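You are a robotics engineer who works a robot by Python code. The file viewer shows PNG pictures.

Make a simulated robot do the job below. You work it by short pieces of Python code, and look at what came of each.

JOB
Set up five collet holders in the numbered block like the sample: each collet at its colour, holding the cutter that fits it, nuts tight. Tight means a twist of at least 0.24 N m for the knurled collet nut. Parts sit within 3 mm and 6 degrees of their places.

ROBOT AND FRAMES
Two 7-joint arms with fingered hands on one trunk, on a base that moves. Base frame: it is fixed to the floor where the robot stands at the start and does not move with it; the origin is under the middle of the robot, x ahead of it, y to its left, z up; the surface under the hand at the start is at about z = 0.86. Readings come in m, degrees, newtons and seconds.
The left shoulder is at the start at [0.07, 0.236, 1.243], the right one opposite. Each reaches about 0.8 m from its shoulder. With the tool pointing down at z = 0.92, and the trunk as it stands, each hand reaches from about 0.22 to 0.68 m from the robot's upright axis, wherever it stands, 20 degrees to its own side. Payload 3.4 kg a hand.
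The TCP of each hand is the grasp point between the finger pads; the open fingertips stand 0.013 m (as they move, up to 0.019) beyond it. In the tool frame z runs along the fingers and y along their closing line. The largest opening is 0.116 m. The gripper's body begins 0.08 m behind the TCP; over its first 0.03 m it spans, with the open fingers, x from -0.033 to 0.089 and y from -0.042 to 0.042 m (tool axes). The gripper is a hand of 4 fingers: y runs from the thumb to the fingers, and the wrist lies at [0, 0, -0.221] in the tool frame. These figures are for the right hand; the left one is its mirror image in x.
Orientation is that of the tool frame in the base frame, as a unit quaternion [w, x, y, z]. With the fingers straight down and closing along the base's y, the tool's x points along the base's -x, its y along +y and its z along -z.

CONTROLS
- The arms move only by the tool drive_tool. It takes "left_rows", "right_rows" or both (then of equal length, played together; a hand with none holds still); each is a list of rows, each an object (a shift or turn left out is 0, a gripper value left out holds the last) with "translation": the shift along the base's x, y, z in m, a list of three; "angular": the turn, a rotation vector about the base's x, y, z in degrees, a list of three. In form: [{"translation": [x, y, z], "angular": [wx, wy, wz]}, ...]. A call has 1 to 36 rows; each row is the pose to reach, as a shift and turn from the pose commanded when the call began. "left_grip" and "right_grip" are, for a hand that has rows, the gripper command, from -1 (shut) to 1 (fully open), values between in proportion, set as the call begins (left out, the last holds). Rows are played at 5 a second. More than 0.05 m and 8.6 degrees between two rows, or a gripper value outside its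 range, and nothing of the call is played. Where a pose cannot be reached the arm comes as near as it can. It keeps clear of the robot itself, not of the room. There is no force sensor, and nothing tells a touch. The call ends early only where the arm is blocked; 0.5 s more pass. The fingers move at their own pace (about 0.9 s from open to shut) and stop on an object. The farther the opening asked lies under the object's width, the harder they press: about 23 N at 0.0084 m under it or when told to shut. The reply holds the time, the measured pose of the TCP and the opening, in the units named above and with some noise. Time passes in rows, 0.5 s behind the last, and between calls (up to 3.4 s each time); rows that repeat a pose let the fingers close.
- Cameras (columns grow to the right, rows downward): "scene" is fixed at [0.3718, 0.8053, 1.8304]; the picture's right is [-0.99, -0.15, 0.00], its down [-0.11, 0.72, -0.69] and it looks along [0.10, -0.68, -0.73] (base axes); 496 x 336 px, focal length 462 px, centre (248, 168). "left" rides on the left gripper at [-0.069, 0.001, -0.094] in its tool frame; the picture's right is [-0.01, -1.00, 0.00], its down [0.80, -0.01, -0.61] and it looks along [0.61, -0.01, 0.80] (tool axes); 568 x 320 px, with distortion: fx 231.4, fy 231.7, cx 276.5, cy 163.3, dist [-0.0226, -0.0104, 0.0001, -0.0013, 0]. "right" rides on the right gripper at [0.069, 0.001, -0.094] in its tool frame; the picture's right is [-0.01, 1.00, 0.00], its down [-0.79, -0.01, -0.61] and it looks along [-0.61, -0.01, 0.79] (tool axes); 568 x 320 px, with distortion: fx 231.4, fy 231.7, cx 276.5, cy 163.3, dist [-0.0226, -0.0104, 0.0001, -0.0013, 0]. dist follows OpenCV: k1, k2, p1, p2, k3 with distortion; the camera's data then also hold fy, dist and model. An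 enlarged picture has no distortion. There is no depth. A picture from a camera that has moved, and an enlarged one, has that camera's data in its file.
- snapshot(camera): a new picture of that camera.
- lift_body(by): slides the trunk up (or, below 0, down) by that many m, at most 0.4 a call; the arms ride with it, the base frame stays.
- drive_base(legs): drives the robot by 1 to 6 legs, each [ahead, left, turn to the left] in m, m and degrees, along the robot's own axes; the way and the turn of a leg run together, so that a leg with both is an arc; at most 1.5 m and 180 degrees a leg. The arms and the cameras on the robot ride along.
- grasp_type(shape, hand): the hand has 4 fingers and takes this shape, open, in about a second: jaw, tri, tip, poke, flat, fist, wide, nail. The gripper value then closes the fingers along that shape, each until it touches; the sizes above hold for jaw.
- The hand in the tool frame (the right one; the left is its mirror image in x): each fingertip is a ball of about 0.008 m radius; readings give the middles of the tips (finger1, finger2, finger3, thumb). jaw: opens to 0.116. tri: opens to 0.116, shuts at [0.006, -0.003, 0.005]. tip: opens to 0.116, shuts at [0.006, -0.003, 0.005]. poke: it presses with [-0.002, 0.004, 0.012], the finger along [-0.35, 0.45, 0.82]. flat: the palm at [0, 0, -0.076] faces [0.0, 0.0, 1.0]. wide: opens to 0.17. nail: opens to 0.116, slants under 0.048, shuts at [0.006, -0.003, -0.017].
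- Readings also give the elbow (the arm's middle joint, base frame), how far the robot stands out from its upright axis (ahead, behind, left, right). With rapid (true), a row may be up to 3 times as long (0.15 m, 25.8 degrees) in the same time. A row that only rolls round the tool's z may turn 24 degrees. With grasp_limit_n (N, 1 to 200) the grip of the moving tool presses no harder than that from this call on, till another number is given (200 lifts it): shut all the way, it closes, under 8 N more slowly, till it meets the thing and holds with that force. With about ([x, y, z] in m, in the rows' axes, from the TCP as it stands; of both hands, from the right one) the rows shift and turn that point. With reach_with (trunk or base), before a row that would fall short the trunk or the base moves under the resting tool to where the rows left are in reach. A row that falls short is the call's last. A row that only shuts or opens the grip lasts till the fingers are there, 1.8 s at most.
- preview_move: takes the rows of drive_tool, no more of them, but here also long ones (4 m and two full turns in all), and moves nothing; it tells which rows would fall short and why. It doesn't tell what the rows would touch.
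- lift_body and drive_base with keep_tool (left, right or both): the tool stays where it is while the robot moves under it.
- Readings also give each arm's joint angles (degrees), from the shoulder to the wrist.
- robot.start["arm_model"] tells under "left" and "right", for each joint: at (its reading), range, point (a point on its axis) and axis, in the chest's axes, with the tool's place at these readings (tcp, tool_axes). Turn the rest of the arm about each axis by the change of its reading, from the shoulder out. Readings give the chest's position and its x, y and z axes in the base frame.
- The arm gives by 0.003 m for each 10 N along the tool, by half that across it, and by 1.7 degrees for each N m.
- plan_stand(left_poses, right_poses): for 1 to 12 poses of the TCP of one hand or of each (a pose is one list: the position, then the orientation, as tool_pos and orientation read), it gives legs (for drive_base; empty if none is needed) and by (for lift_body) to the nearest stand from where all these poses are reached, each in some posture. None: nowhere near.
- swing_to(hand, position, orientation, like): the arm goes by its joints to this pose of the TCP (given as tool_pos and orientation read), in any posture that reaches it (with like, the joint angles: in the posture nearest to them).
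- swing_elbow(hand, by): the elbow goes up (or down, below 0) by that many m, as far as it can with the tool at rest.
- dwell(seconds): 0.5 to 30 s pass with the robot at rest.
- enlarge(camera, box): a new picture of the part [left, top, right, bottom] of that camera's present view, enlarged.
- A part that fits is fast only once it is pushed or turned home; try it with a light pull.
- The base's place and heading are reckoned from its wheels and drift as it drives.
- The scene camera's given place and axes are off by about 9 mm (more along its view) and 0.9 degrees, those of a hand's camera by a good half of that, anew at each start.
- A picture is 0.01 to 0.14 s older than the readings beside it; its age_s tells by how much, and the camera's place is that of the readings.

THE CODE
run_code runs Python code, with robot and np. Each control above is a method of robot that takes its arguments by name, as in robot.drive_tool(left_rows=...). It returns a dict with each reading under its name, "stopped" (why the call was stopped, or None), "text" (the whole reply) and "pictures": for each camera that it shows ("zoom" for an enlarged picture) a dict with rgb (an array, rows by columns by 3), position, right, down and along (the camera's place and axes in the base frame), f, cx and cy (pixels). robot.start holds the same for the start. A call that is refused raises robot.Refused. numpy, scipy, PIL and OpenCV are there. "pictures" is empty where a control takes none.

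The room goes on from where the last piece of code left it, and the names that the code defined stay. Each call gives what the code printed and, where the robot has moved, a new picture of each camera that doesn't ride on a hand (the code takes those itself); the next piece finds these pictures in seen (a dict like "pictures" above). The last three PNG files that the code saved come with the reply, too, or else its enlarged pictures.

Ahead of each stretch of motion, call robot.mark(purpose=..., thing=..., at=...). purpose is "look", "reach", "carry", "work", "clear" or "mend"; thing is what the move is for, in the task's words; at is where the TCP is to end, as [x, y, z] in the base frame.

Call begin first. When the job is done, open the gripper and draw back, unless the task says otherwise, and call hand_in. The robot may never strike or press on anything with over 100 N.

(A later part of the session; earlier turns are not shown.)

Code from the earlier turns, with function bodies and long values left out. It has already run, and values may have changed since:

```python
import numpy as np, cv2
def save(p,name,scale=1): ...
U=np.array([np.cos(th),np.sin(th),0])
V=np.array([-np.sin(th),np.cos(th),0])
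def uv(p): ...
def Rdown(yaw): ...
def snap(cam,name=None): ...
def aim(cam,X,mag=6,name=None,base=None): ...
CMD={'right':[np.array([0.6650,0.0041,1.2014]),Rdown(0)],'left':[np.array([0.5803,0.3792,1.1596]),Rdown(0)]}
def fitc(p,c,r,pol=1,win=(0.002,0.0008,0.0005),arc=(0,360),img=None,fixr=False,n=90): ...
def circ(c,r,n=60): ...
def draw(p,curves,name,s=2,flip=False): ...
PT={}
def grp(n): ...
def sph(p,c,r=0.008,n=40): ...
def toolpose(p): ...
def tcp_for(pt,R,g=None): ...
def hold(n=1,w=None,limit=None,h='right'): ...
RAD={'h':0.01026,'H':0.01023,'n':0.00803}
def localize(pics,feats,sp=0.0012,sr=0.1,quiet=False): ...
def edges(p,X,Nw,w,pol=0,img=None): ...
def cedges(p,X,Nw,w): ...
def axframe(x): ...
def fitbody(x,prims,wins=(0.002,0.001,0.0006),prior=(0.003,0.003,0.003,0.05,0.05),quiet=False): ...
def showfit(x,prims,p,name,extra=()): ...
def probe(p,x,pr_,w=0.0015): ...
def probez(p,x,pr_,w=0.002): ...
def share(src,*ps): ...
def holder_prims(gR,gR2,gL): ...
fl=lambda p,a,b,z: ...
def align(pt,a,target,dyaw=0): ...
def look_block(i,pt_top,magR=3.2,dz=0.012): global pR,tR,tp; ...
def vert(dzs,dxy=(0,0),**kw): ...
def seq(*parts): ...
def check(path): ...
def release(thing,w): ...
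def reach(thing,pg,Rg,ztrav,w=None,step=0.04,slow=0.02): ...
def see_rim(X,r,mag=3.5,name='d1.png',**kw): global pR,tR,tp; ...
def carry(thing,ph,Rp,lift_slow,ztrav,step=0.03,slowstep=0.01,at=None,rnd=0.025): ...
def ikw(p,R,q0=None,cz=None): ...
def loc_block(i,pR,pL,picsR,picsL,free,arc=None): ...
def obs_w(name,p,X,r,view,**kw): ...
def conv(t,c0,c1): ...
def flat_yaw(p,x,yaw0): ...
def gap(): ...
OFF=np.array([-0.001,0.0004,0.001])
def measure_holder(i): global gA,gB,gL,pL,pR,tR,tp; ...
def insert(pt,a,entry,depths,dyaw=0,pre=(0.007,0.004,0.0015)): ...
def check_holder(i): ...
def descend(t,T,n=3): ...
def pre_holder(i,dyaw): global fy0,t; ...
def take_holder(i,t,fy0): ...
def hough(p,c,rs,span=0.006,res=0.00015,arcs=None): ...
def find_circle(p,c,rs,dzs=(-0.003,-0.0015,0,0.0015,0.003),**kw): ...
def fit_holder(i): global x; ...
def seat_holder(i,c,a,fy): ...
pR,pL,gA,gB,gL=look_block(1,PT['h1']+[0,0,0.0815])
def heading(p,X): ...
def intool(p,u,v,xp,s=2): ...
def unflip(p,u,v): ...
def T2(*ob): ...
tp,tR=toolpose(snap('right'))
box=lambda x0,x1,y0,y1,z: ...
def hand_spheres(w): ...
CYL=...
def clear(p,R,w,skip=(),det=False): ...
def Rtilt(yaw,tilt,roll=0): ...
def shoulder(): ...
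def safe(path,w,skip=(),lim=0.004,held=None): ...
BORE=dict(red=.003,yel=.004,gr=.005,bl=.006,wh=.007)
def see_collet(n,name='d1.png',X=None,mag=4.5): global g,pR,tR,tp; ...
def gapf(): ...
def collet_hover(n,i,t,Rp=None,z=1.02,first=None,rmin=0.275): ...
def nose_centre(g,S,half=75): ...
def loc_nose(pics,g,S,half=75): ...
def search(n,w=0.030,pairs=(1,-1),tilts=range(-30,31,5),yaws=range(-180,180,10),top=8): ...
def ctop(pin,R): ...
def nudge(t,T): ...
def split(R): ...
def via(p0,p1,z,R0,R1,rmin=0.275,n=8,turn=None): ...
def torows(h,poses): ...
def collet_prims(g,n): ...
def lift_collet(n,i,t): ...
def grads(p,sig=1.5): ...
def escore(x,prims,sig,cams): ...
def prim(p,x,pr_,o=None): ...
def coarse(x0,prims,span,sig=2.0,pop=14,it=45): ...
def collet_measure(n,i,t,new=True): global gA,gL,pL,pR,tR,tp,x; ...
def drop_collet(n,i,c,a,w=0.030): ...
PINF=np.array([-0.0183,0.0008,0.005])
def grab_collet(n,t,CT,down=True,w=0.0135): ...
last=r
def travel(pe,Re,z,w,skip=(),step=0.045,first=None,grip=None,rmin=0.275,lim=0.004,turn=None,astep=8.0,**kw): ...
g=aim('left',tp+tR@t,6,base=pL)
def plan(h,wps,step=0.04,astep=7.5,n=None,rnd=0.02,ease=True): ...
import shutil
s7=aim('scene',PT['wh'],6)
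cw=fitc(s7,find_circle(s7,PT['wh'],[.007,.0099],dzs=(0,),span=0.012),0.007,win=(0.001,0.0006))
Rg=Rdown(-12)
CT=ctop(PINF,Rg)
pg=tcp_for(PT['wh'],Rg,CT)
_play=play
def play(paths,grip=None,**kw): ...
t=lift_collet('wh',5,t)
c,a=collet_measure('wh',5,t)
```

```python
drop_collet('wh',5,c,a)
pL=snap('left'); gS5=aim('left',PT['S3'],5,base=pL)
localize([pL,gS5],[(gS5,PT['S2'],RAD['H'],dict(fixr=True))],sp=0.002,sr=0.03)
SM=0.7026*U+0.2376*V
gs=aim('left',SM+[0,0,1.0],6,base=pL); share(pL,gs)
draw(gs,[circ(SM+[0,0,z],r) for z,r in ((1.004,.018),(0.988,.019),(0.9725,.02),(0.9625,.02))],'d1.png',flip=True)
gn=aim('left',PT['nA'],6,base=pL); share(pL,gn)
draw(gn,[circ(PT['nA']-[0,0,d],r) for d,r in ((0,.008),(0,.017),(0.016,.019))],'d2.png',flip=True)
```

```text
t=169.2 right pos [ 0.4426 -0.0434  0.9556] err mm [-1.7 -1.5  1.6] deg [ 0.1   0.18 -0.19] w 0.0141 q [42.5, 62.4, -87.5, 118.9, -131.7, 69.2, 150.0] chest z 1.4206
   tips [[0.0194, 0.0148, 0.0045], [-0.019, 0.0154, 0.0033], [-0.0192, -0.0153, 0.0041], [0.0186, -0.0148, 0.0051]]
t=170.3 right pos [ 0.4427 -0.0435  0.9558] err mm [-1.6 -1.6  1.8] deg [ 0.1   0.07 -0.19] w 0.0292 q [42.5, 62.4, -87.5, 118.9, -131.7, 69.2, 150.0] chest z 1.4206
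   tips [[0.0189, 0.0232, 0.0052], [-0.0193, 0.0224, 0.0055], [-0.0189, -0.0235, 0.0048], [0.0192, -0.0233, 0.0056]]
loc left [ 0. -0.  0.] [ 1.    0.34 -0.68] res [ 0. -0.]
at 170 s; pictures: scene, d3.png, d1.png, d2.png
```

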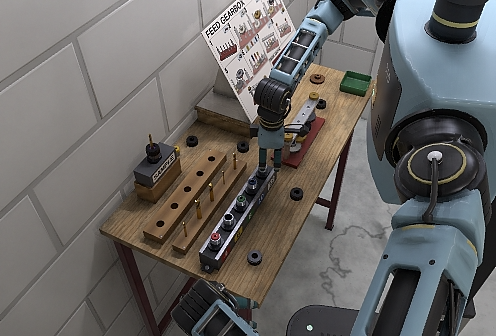

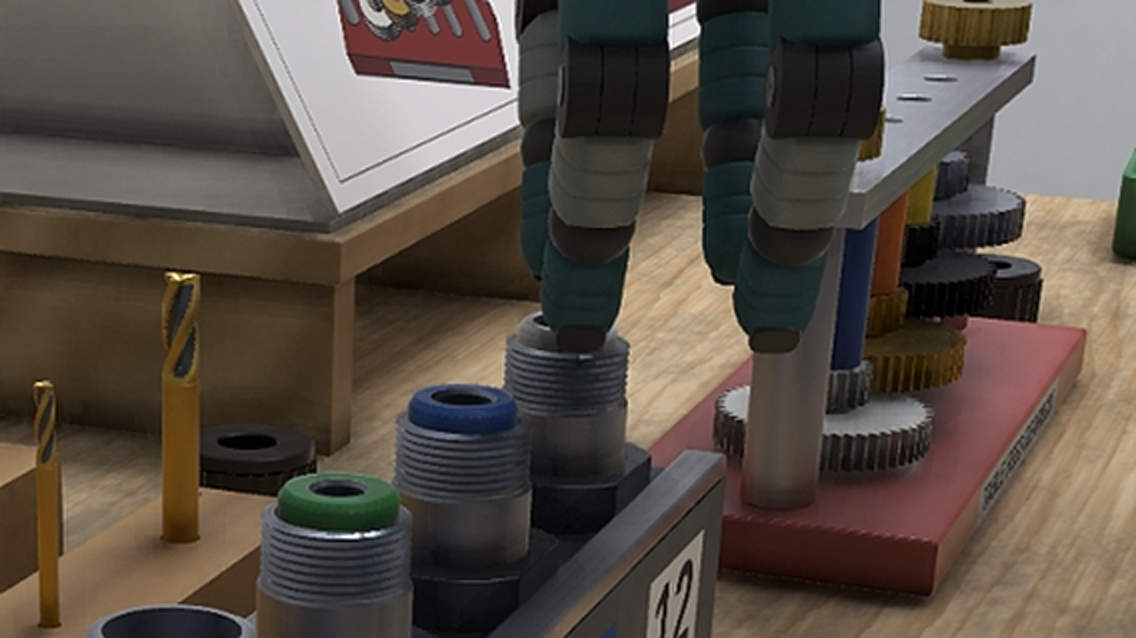

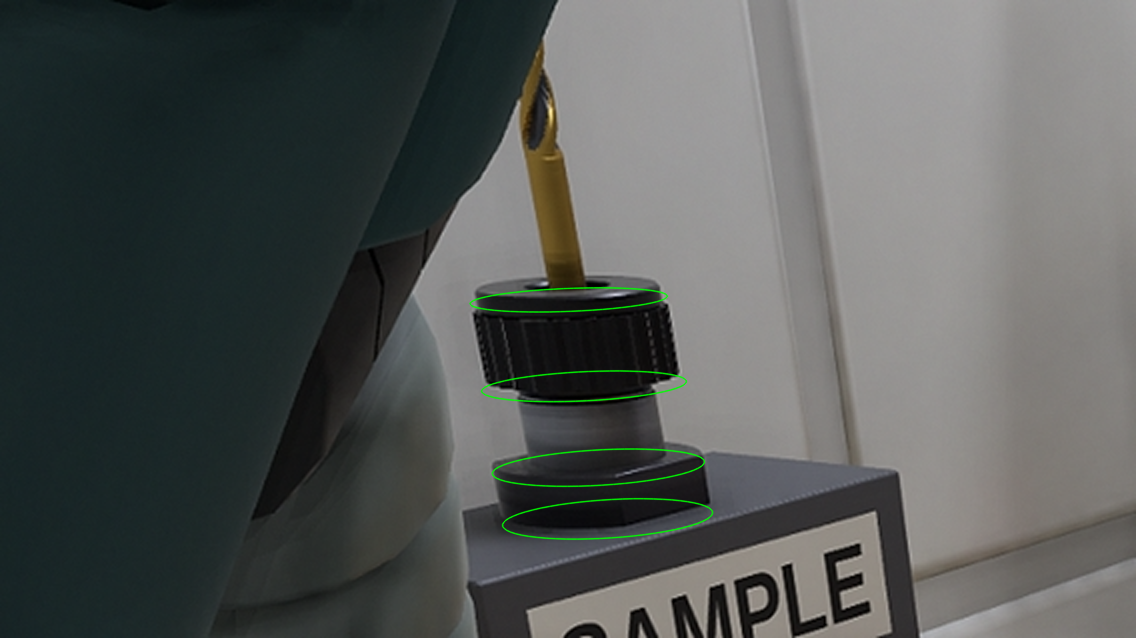

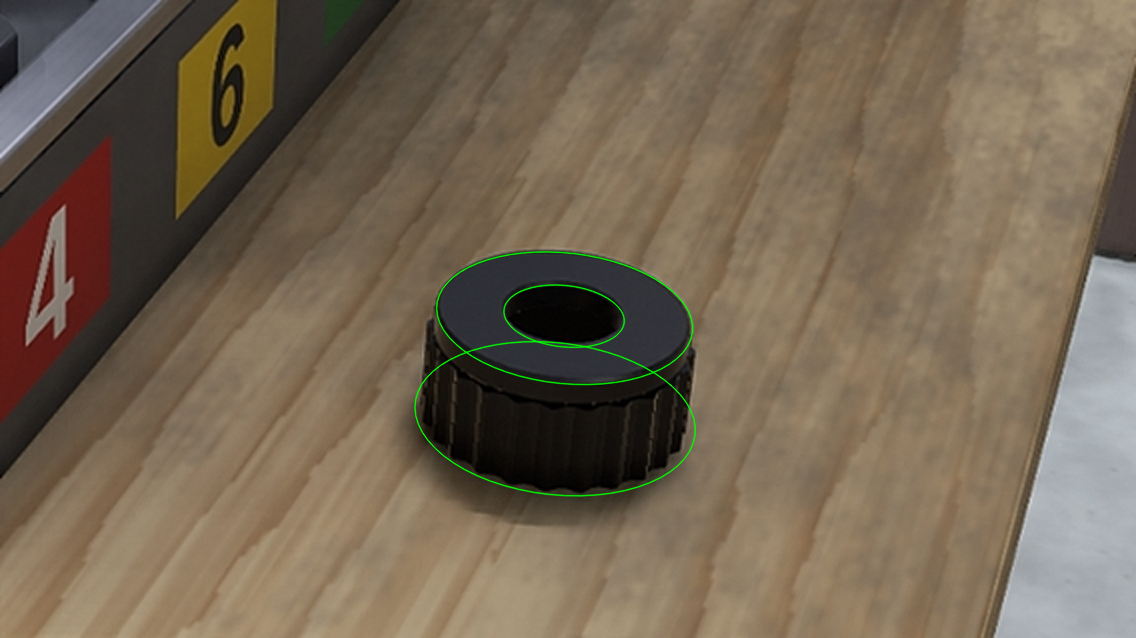

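```python
NTOP=np.array([0.0004,0.0008,-0.0005])   # nut top in the tool frame at the grasp
def nut_prims(g): return [(g,('arc',0,.0080,-70,70)),(g,('arc',0,.0080,110,250)),(g,('arc',0.0004,.0169,125,235)),(g,('arc',0,.0165,-50,50))]
def see_nut(X,name='d1.png',mag=3.2,span=0.006):
    global pR,tp,tR,g
    pR=snap('right'); tp,tR=toolpose(pR); g=aim('right',X-[0,0,.004],mag,base=pR)
    c=find_circle(g,X,[.008,.0168],dzs=(-.002,0,.002),span=span)
    pr_=nut_prims(g); x_=fitbody(np.r_[c,0,0],pr_,wins=(0.0007,0.0005),prior=(.005,.005,.002,.0005,.0005))
    t=tR.T@(x_[:3]-tp); print('in tool',(t*1000).round(2),'seen-cmd',tp-CMD['right'][0])
    tips=np.array(last['right_fingertips'])@tR.T+tp; g2=dict(g); g2['rgb']=(255*(g['rgb']/255.)**0.6).astype(np.uint8)
    draw(g2,[prim(g,x_,q)[0] for _,q in pr_]+[prim(g,x_,('arc',.016,.018,-70,70))[0]]+[sph(g,q) for q in tips],name); return t
for n in ('nA','nB','nC','nD','nE'): CYL[n]=(*uv(PT[n])[:2],.018,.878)
OFF[:]=[-0.0015,-0.0005,0]
Rg=Rdown(110); pg=tcp_for(PT['nB'],Rg,NTOP); print(clear(pg+OFF,Rg,0.034,('nB',),True))
robot.mark(purpose='reach',thing='collet nut',at=pg.tolist())
travel(pg+[0,0,0.024],Rg,0.985,0.034,skip=('nB','S5'),step=0.03,turn=105,grip=0.034)
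t=see_nut(PT['nB'])
```

```text
[('table', 1.4), ('block', 14.3), ('knobL', 16.3)]
clearance (0.024399999999999998, 'S4', array([ 0.444, -0.042,  0.961])) rows 20
t=174.9 right pos [ 0.3644 -0.0137  0.9039] err mm [-1.4 -2.9  2.5] deg [-0.22  0.29 -0.3 ] w 0.0328 q [45.1, 57.8, -107.5, 120.2, -145.3, 61.1, 62.2] chest z 1.4192
   tips [[0.0189, 0.0244, 0.0048], [-0.0194, 0.0253, 0.0056], [-0.0191, -0.0262, 0.0043], [0.0191, -0.0248, 0.0044]]
top [ 0.3627 -0.0116  0.8792] tilt deg [-0.  0.] res mm [(-0.11, 26), (0.03, 28), (-0.06, 22), (0.08, 20)]
in tool [-0.41  1.09 25.12] seen-cmd [-0.0019 -0.0007  0.0029]
at 175 s; pictures: scene, d1.png
```

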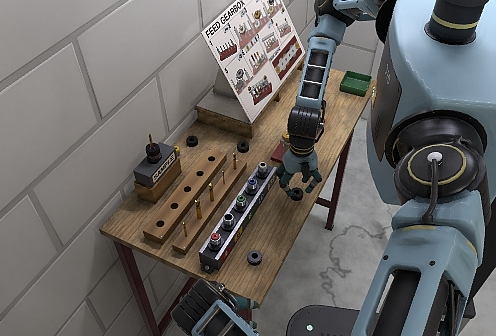

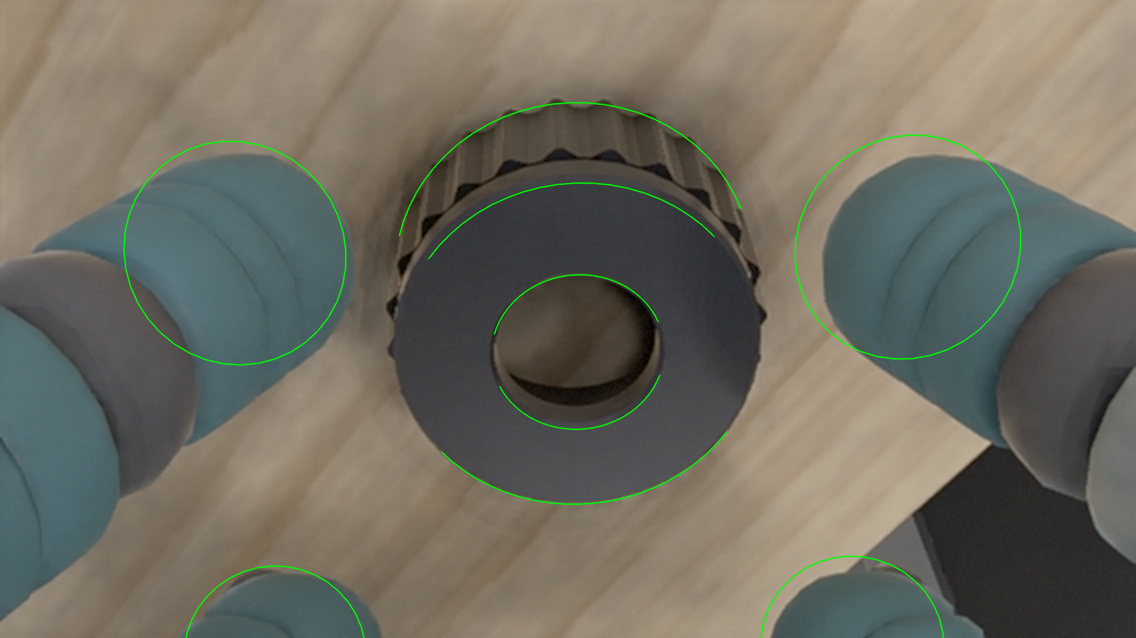

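```python
X=tp+tR@t; descend(t,NTOP); t=see_nut(X,'d1.png'); print('miss',((t-NTOP)*1000).round(2))
pL=snap('left'); gL=aim('left',PT['nB'],6,base=pL); draw(gL,[],'d2.png',flip=True)
assert np.abs(t-NTOP).max()<0.002
hold(2,w=0.012)
t=see_nut(X,'d3.png')
```

```text
t=176.1 right pos [ 0.3642 -0.012   0.8777] err mm [-1.  -1.8  1.9] deg [-0.22  0.29 -0.3 ] w 0.0328 q [42.7, 54.5, -107.5, 114.3, -146.5, 58.2, 62.2] chest z 1.4192
   tips [[0.0189, 0.0244, 0.0048], [-0.0194, 0.0253, 0.0056], [-0.0191, -0.0262, 0.0043], [0.0191, -0.0248, 0.0044]]
top [ 0.3618 -0.0119  0.8779] tilt deg [-0.  0.] res mm [(-0.1, 27), (0.05, 28), (-0.11, 22), (0.04, 19)]
in tool [ 0.82  1.97 -1.6 ] seen-cmd [-0.0018 -0.0003  0.0005]
miss [ 0.42  1.17 -1.1 ]
t=177.7 right pos [ 0.3645 -0.0118  0.8779] err mm [-0.7 -1.6  2.1] deg [-0.22  0.29 -0.3 ] w 0.0156 q [42.7, 54.6, -107.5, 114.4, -146.5, 58.2, 62.3] chest z 1.4192
   tips [[0.019, 0.014, 0.0032], [-0.0196, 0.0106, 0.0033], [-0.0187, -0.0114, 0.0036], [0.0191, -0.0126, 0.0025]]
top [ 0.3628 -0.0103  0.8772] tilt deg [-0.  0.] res mm [(-0.0, 28), (0.03, 28), (-0.11, 22), (-0.0, 20)]
in tool [-0.29  0.66 -0.73] seen-cmd [-0.0016 -0.0001  0.0007]
at 178 s; pictures: scene, d1.png, d2.png, d3.png
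```

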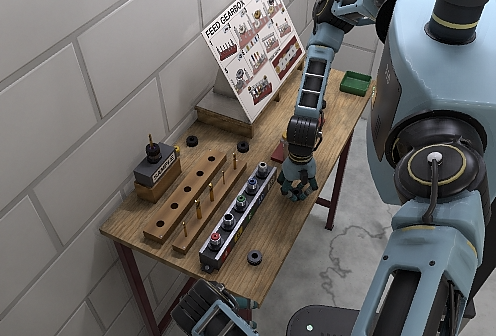

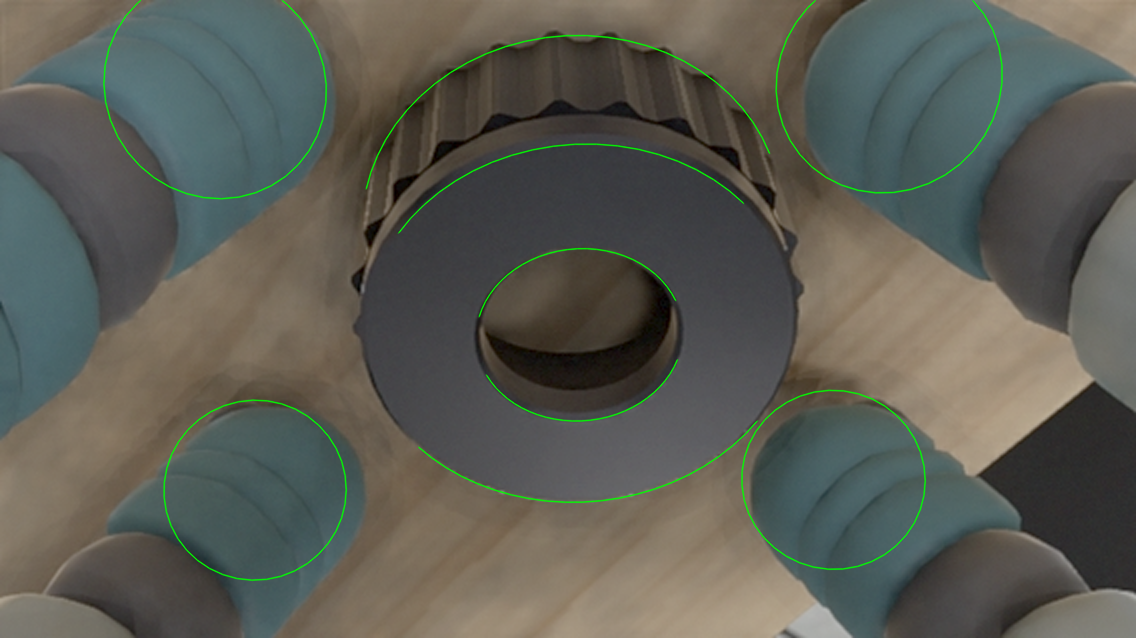

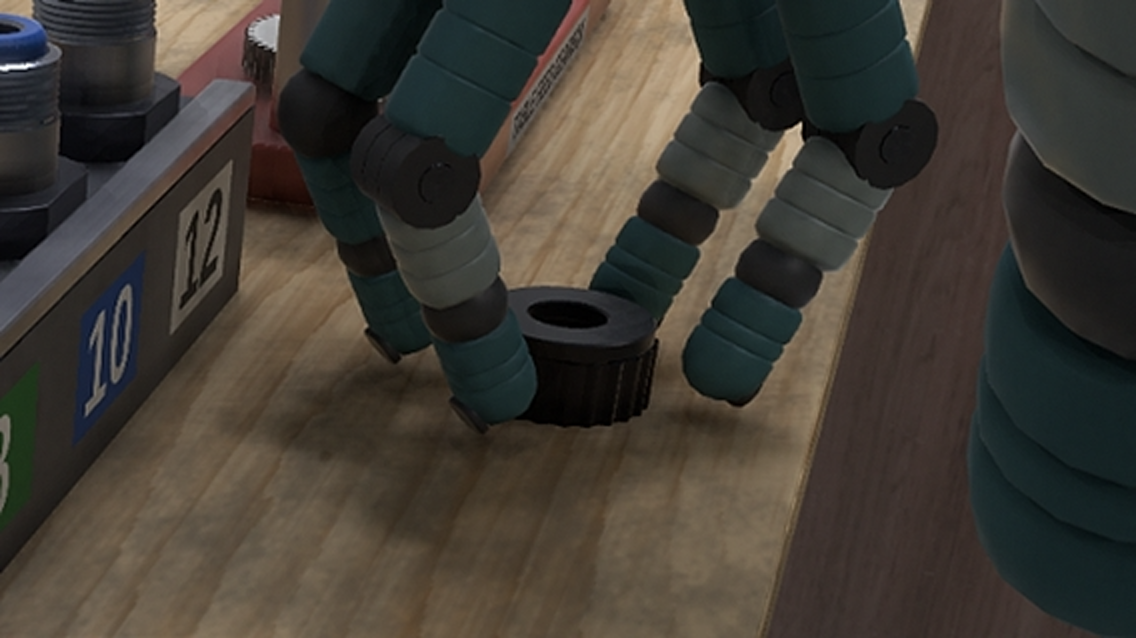

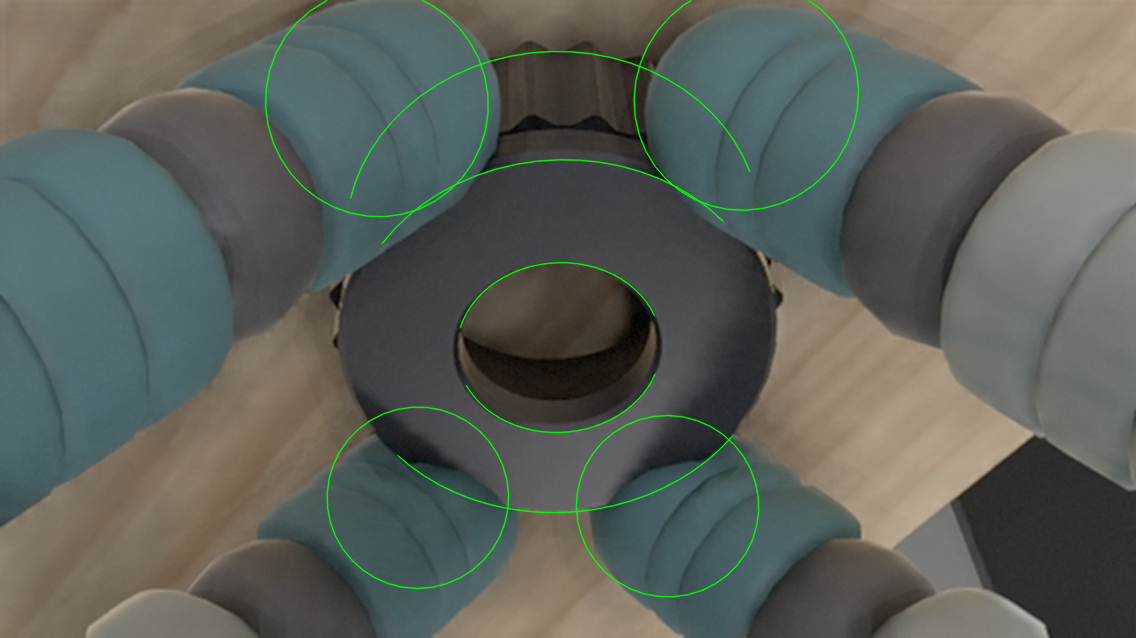

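```python
robot.mark(purpose='carry',thing='collet nut',at=(PT['S5']+[0,0,0.016]).tolist())
vert([0.004,0.012,0.024,0.036])
t=see_nut(X+[0,0,0.036],'d1.png')
pL=snap('left'); gL=aim('left',PT['nB']+[0,0,0.03],6,base=pL); draw(gL,[],'d2.png',flip=True)
```

```text
t=179.1 right pos [ 0.3643 -0.0109  0.9123] err mm [-0.9 -0.7  0.5] deg [-0.12  0.23 -0.37] w 0.0153 q [44.8, 58.8, -106.3, 122.2, -145.0, 62.6, 61.9] chest z 1.4192
   tips [[0.019, 0.014, 0.0032], [-0.0196, 0.0106, 0.0033], [-0.0187, -0.0114, 0.0036], [0.0191, -0.0126, 0.0025]]
top [ 0.3618 -0.009   0.9106] tilt deg [ 0. -0.] res mm [(-0.03, 28), (-0.0, 28), (-0.01, 22), (0.1, 18)]
in tool [-0.99  0.71  0.58] seen-cmd [-0.0024  0.0005 -0.0005]
at 179 s; pictures: scene, d1.png, d2.png
```

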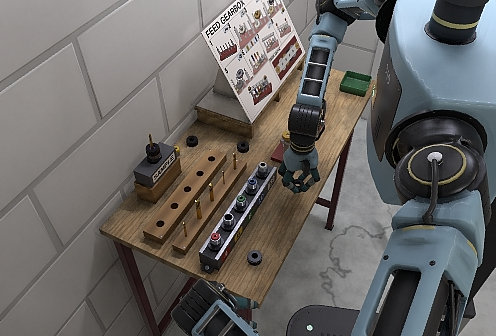

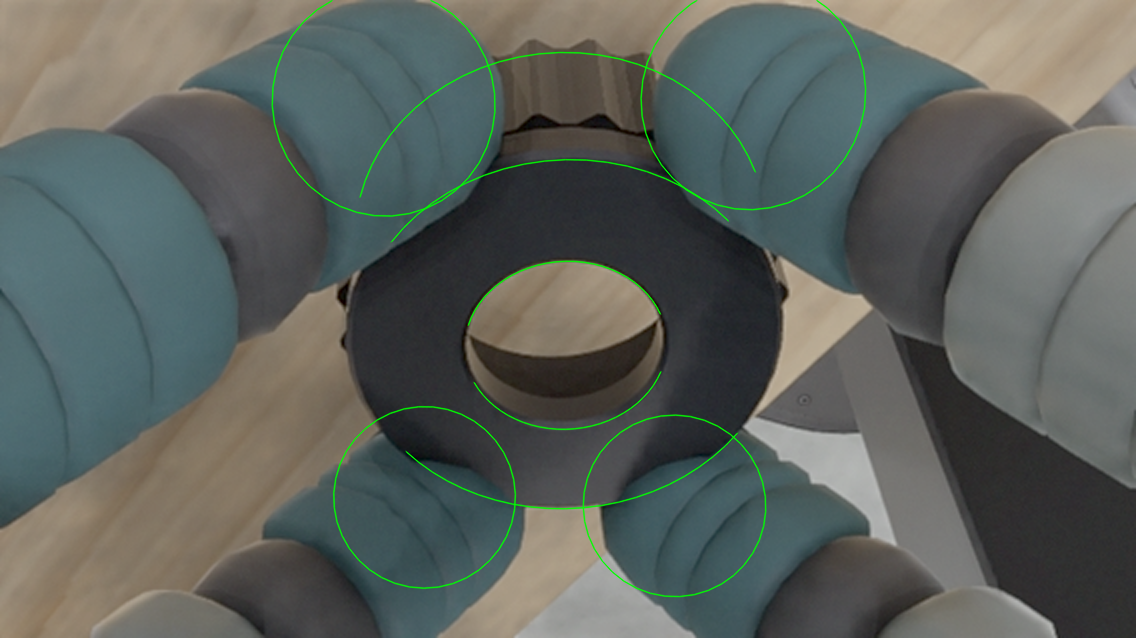

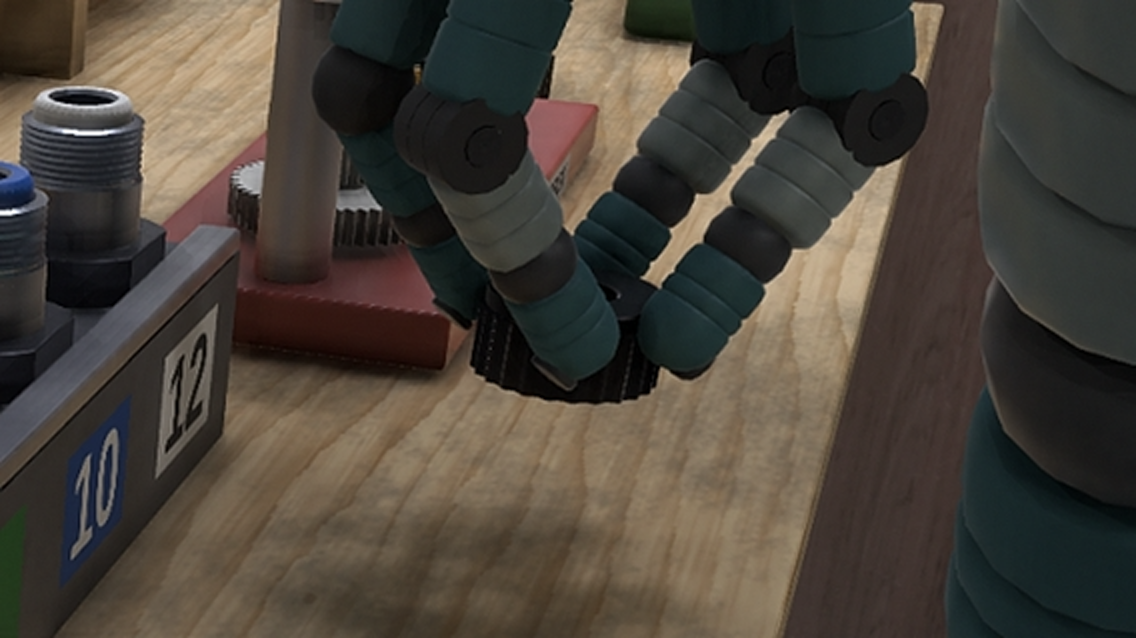

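```python
def nut_hover(n,i,t,yaw,turn,z=0.985,first=None,tilt=None,**kw):
    OFF[:]=[-0.001,-0.0003,0.0]
    Rp=Rdown(yaw) if tilt is None else Rdown(yaw)@tilt; ph=tcp_for(PT['S%d'%i]+[0,0,0.004+0.0165+0.006],Rp,t)
    robot.mark(purpose='carry',thing='collet nut',at=(ph-[0,0,0.011]).tolist())
    CYL.pop(n,None); travel(ph,Rp,z,0.012,skip=('table','S%d'%i),step=0.03,first=first,turn=turn,**kw)
nut_hover('nB',5,t,215,105)
pR=snap('right','r.png'); pL=snap('left'); S=PT['S5']
gA=aim('right',S+[0,0,0.015],2.8,base=pR); gL=aim('left',S+[0,0,0.008],6,base=pL)
draw(gA,[circ(S,0.0125),circ(S-[0,0,0.0245],0.02)],'d1.png'); draw(gL,[circ(S,0.0125)],'d2.png',flip=True)
```

```text
clearance (0.023600000000000003, 'S4', array([ 0.462, -0.038,  0.965])) rows 19
t=183.4 right pos [ 0.4594 -0.0418  0.9646] err mm [-2.2 -3.6 -0.3] deg [-0.14  0.07 -0.09] w 0.0142 q [68.7, 60.3, -113.2, 117.6, -122.3, 60.2, -56.5] chest z 1.4199
   tips [[0.0189, 0.0126, 0.0021], [-0.0196, 0.0106, 0.0033], [-0.0192, -0.0124, 0.0042], [0.0192, -0.0128, 0.0035]]
at 183 s; pictures: scene, r.png, d1.png, d2.png
```

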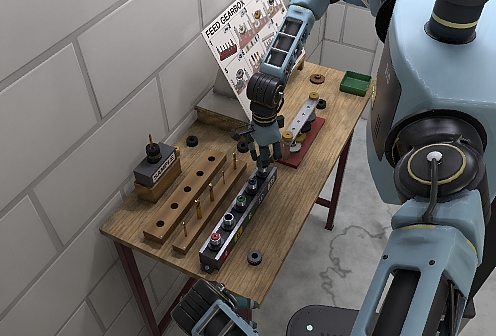

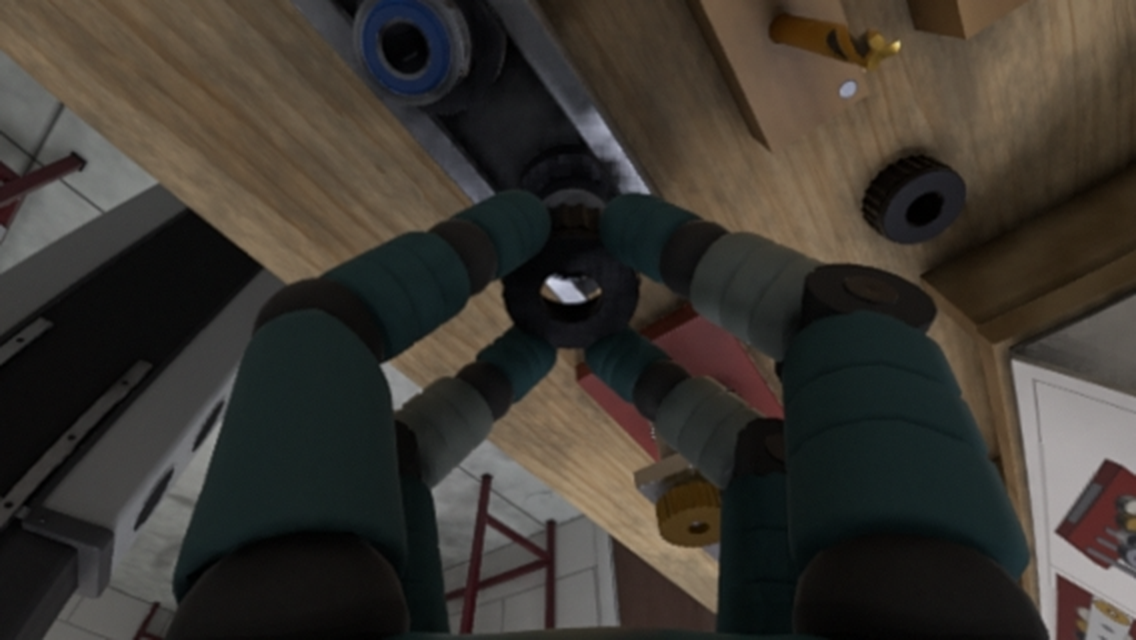

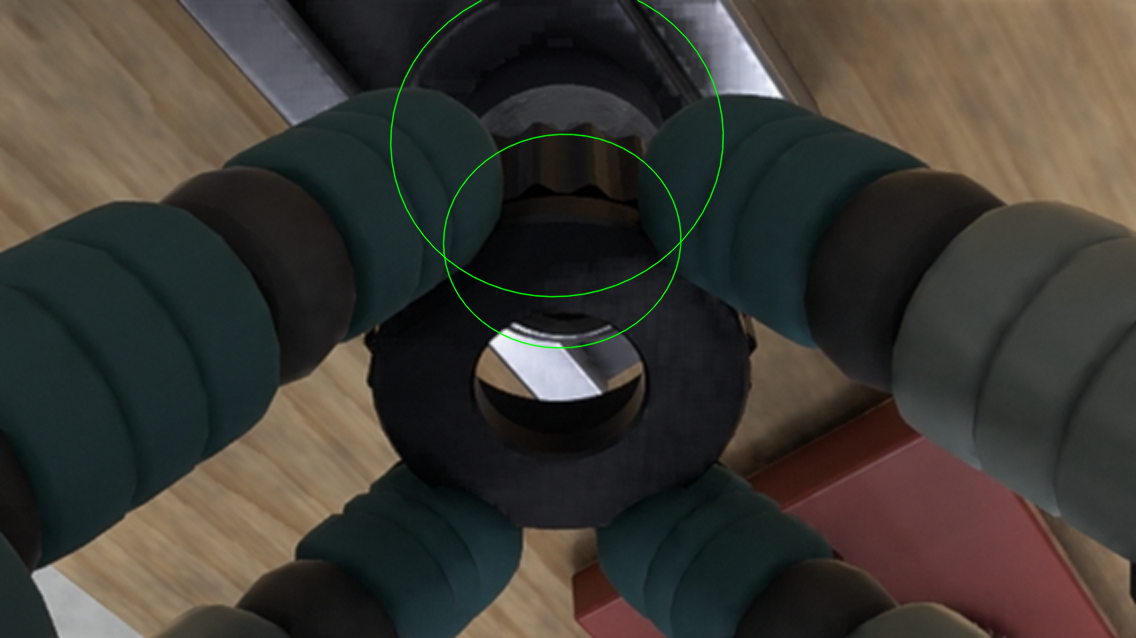

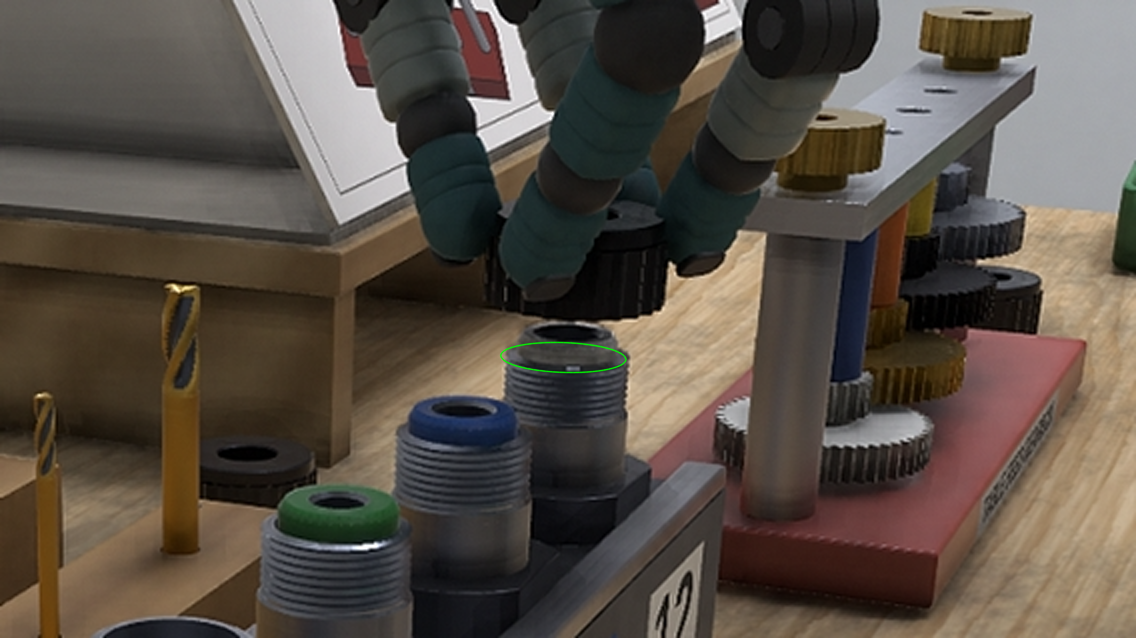

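```python
g2_=aim('left',PT['S2'],6,base=pL); localize([pL,gL,g2_],[(g2_,PT['S2'],RAD['H'],dict(fixr=True))],sp=0.002,sr=0.03)
for j,n in ((3,'gr'),(4,'bl'),(5,'wh')):
    xx=np.r_[PT['S%d'%j],0,0]
    print(j,'neck',probe(gL,xx,('sil',.014,.022,.013,.013,1),0.001),probe(gL,xx,('sil',.014,.022,.013,.013,-1),0.001),'thread end z',probez(gL,xx,('arc',.0125,.013,-50,50),0.002),'collet bore z',probez(gL,xx,('arc',-.004,BORE[n],-60,60),0.0012))
gb=aim('right',PT['S4'],4,base=pR)
cb=fitc(gb,find_circle(gb,PT['S4']+[0,0,.004],[.006,.0099],dzs=(0,),span=0.004),0.006,win=(0.0007,0.0005)); print(cb)
localize([pR,gA,gb],[(gb,PT['S4']+[0,0,.004],0.00595,dict(win=(0.002,0.0007,0.0005),fixr=True))],sp=0.002,sr=0.03)
xx=np.r_[S,0,0]; print('own thread end',probe(gA,xx,('arc',.0125,.0128,-35,35),0.0015))
tp,tR=toolpose(pR); top=tp+tR@t
pr_=[(gA,('arc',0,.0080,-70,70)),(gA,('arc',0,.0080,110,250)),(gA,('arc',0.0004,.0169,165,195)),(gA,('arc',0.0004,.0169,75,115)),(gA,('arc',0.0004,.0169,-115,-75)),(gL,('arc',.0165,.0176,-75,75)),(gL,('sil',.011,.015,.018,.018,1)),(gL,('sil',.011,.015,.018,.018,-1))]
x=coarse(np.r_[top,0,0],pr_,[.002,.002,.002,.06,.06],it=30); x=fitbody(x,pr_,wins=(0.0006,0.0005),prior=(.002,.002,.002,.02,.02)); c,a=axframe(x)
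print('bottom-rim',((c-a*0.0165-S)*1000).round(2),'in tool',(tR.T@(c-tp)*1000).round(1),'seen-cmd',tp-CMD['right'][0])
def bright(g): g2=dict(g); g2['rgb']=(255*(g['rgb']/255.)**0.6).astype(np.uint8); return g2
def show2(x,prims,g,name,extra=()): draw(bright(g),[prim(q,x,pp)[0] for q,pp in prims if q is g]+list(extra),name,flip=g['cam']=='left')
show2(x,pr_,gA,'d1.png',[prim(gA,xx,('arc',.0125,.0128,-50,50))[0],prim(gA,xx,('arc',0,.0115,150,210))[0]]); show2(x,pr_,gL,'d2.png',[prim(gL,xx,q)[0] for q in (('sil',.014,.022,.013,.013,1),('sil',.014,.022,.013,.013,-1),('arc',.0125,.013,-60,60))])
```

```text
loc left [ 0. -0.  0.] [ 0.89  0.32 -0.67] res [ 0. -0.]
3 neck [0.45 0.5  0.54] [-0.54 -0.48 -0.47] thread end z [-1.7  -1.36 -0.65] collet bore z [-0.26 -0.06  0.1 ]
4 neck [0.24 0.36 0.4 ] [-0.77  0.04  0.77] thread end z [-1.65 -0.87 -0.42] collet bore z [-0.06  0.05  0.14]
5 neck [-0.63 -0.2  -0.03] [-0.68 -0.23  0.04] thread end z [-1.44 -0.75 -0.56] collet bore z [-0.09  0.07  0.24]
(array([0.4808, 0.0208, 0.9418]), np.float64(0.00593121449280967), 0.008007340269932436, 62)
loc right [ 0.  0. -0.] [-0.11  0.11  0.05] res [-0.  0.]
own thread end [-0.09 -0.02  0.06]
top [ 0.4595 -0.0389  0.9647] tilt deg [-1.27 -0.66] res mm [(-0.1, 21), (0.0, 28), (-0.02, 5), (-0.09, 8), (-0.08, 8), (0.01, 26), (-0.08, 20), (-0.07, 20)]
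bottom-rim [-0.34  0.95 10.48] in tool [ 0.7  0.2 -1.2] seen-cmd [-0.0028 -0.0009 -0.0013]
at 183 s; pictures: d1.png, d2.png
```

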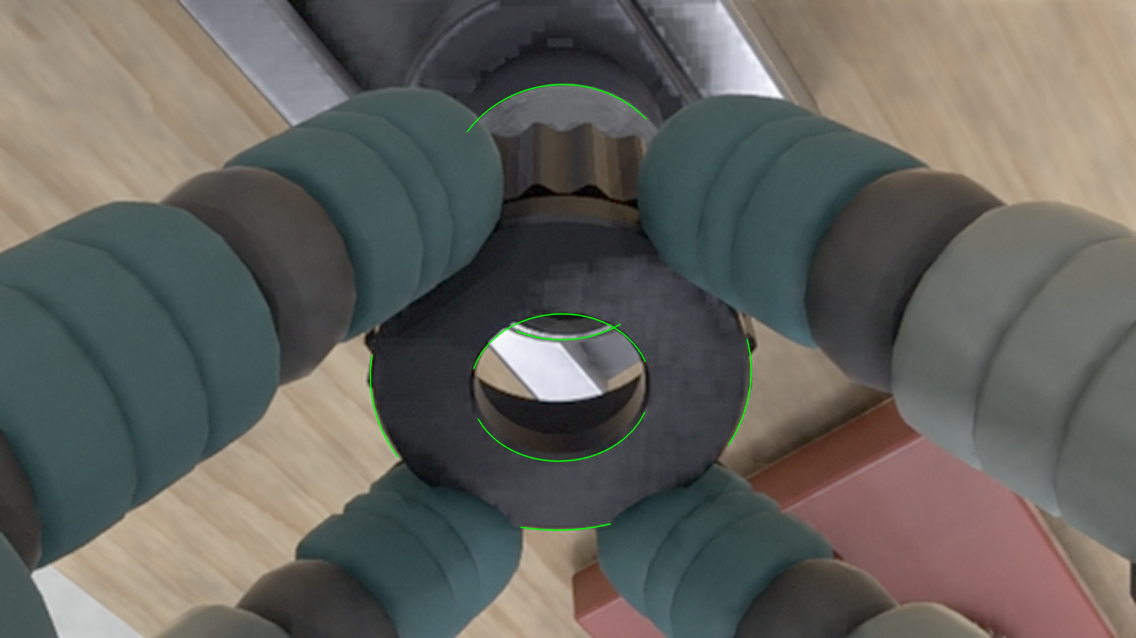

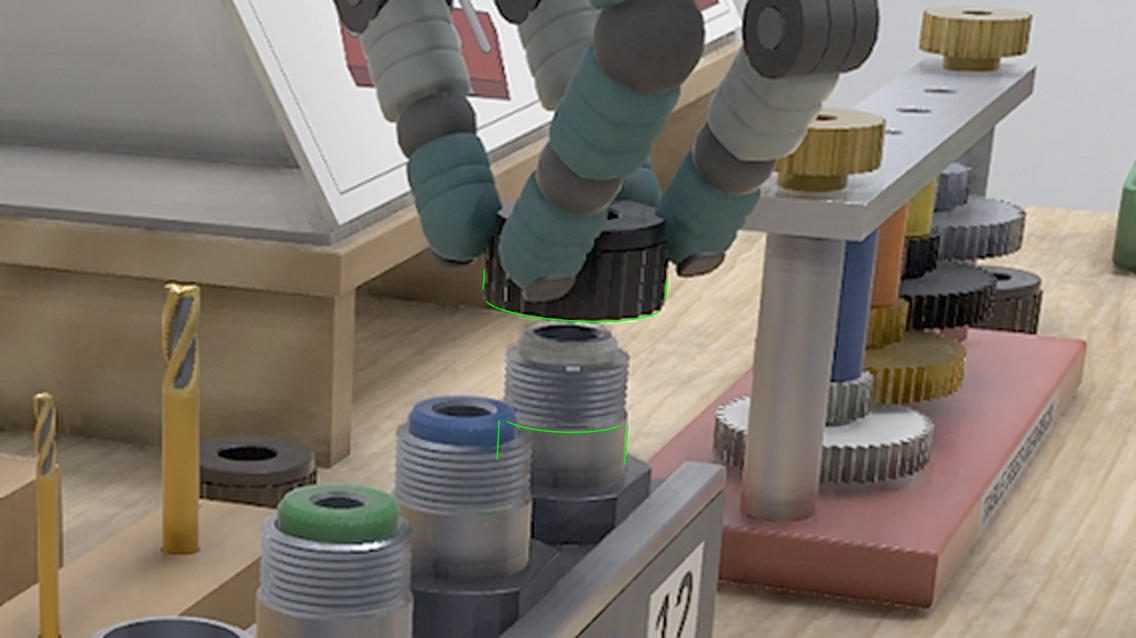

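```python
import inspect
pR=snap('right','r.png'); pL=snap('left','l.png')
gL=aim('left',PT['S5']+[0,0,0.008],6,'gl.png',base=pL)
print(last.keys())
```

```text
dict_keys(['stopped', 'text', 't', 'left_tool_pos', 'left_orientation', 'left_grip_width', 'left_shape', 'left_fingertips', 'left_joint angles', 'left_elbow', 'right_tool_pos', 'right_orientation', 'right_grip_width', 'right_shape', 'right_fingertips', 'right_joint angles', 'right_elbow', "right joints allow a turn about the tool's z of", 'trunk travel left (down, up)', 'robot x, y, heading', 'stands out', 'chest position', 'chest axes', 'pictures'])
at 183 s; pictures: r.png, l.png, gl.png
```

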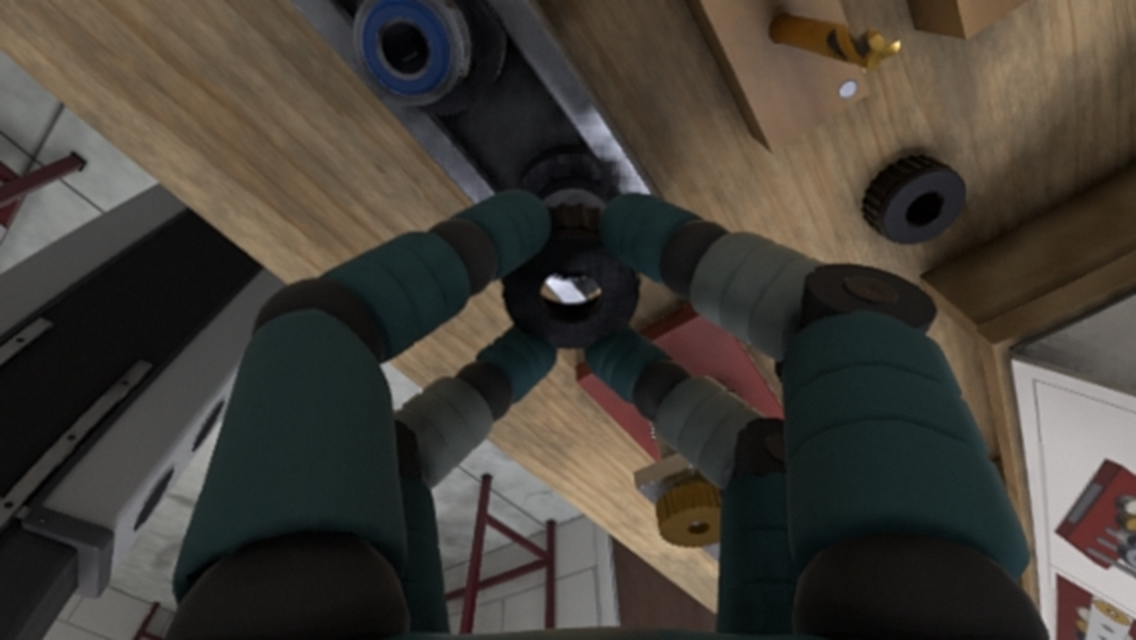

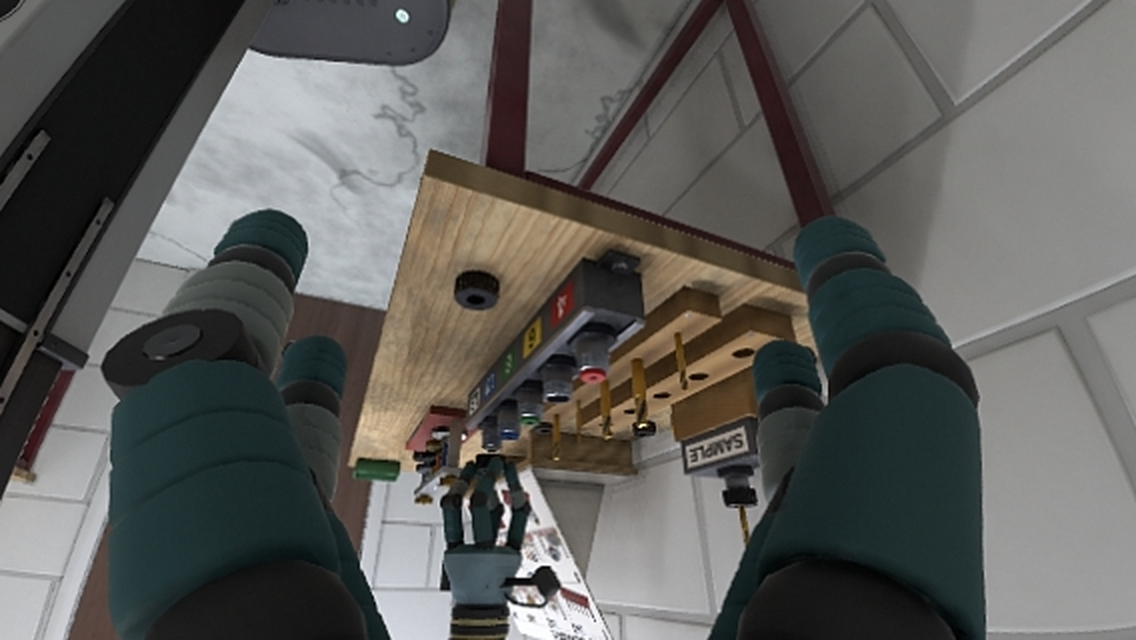

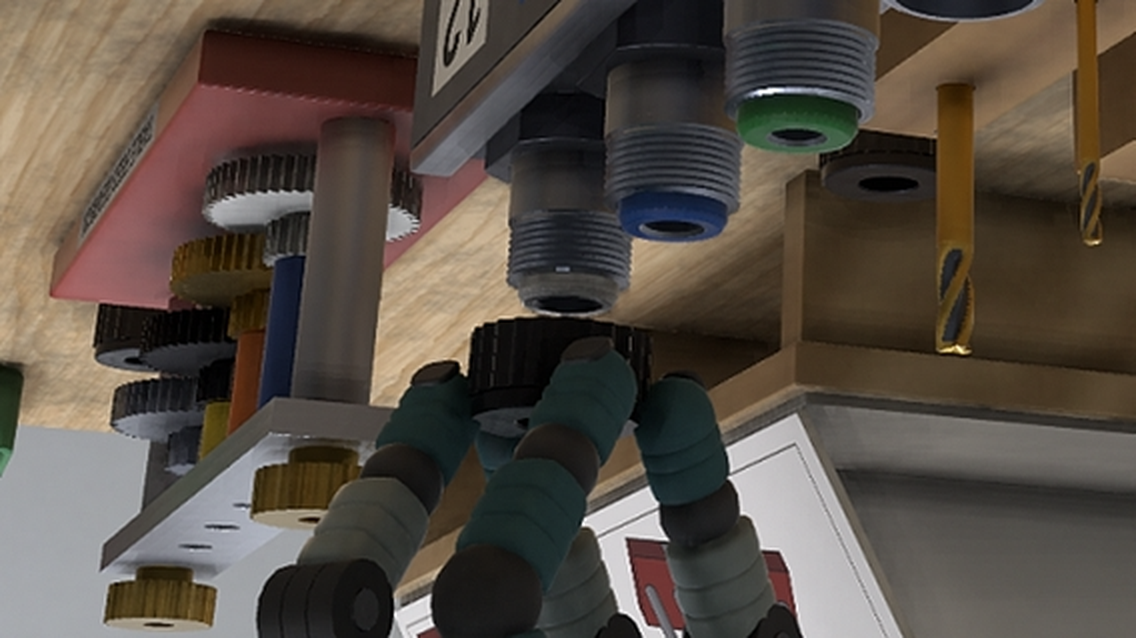

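```python
pL=snap('left'); gL=aim('left',PT['S5']+[0,0,0.008],10,base=pL)
g2=bright(gL); save(g2,'gl.png',2)
print(x, last['right_tool_pos'])
```

```text
[ 0.4595 -0.0389  0.9647 -0.0222 -0.0116] [0.4594, -0.0418, 0.9646]
at 183 s; pictures: gl.png
```

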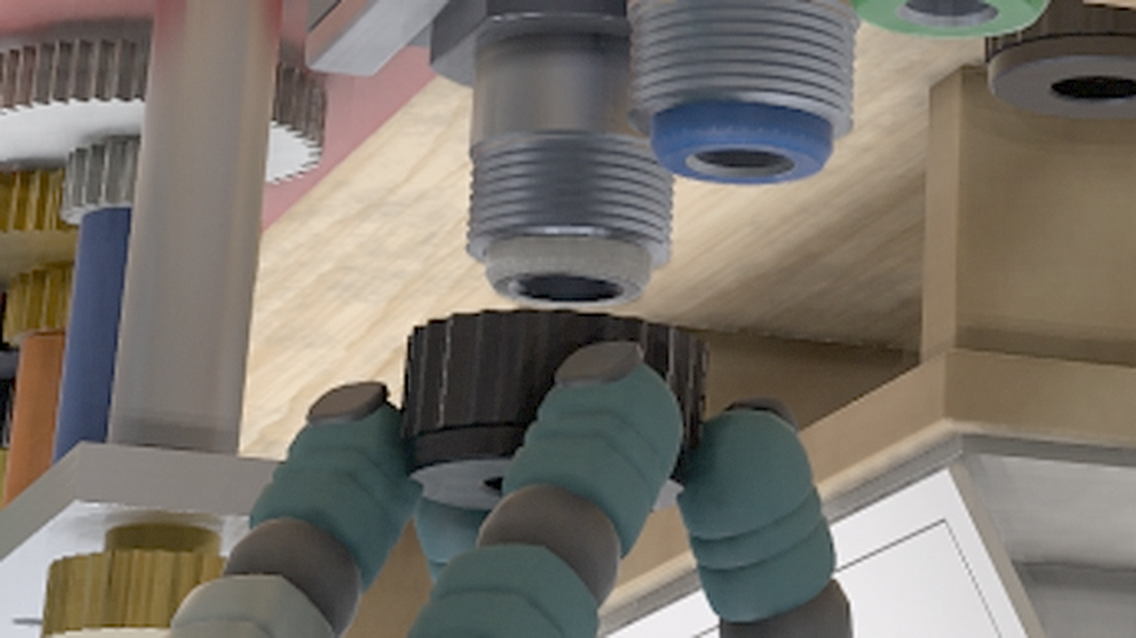

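```python
pL=snap('left'); gL=aim('left',PT['S5']+[0,0,0.008],8,base=pL)
pR=snap('right'); tp,tR=toolpose(pR); gA=aim('right',PT['S5']+[0,0,0.012],3.2,base=pR)
print('tool tilt',np.degrees(-tR[:2,2]).round(2), 'tp',tp)
xh=np.r_[PT['S5'],0,0]
for pr_ in [('sil',.003,.011,.0125,.0125,1),('sil',.003,.011,.0125,.0125,-1),('sil',.014,.022,.012,.012,1),('sil',.014,.022,.012,.012,-1),('arc',-.004,.007,0,360)]:
    print('L',pr_,probe(gL,xh,pr_,0.003))
for pr_ in [('sil',.011,.015,.018,.018,1),('sil',.011,.015,.018,.018,-1),('arc',.0165,.0176,-60,60)]:
    print('Ln',pr_,probe(gL,x,pr_,0.003))
draw(bright(gL),[prim(gL,xh,q)[0] for q in [('sil',.0,.022,.0125,.0125,1),('sil',.0,.022,.0125,.0125,-1),('arc',-.004,.007,0,360)]]+[prim(gL,x,q)[0] for q in [('sil',.0,.0165,.018,.018,1),('sil',.0,.0165,.018,.018,-1),('arc',.0165,.018,-90,90)]],'gl.png',flip=True)
draw(bright(gA),[prim(gA,xh,q)[0] for q in [('arc',.0125,.0125,-90,90),('arc',-.004,.007,0,360)]]+[prim(gA,x,q)[0] for q in [('arc',0,.008,0,360),('arc',.0004,.0169,0,360),('arc',.0165,.018,-90,90)]],'ga.png')
```

```text
tool tilt [0.17 0.08] tp [ 0.4589 -0.0393  0.9635]
L ('sil', 0.003, 0.011, 0.0125, 0.0125, 1) [0.55 0.62 0.72]
L ('sil', 0.003, 0.011, 0.0125, 0.0125, -1) [-1.18 -1.03 -0.84]
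L ('sil', 0.014, 0.022, 0.012, 0.012, 1) [1.25 1.66 1.73]
L ('sil', 0.014, 0.022, 0.012, 0.012, -1) [-2.04 -0.34  1.25]
L ('arc', -0.004, 0.007, 0, 360) [-2.49 -0.36  2.14]
Ln ('sil', 0.011, 0.015, 0.018, 0.018, 1) [0.74 0.79 0.83]
Ln ('sil', 0.011, 0.015, 0.018, 0.018, -1) [-1.73 -1.54 -1.03]
Ln ('arc', 0.0165, 0.0176, -60, 60) [-2.66 -2.31 -0.03]
at 183 s; pictures: gl.png, ga.png
```

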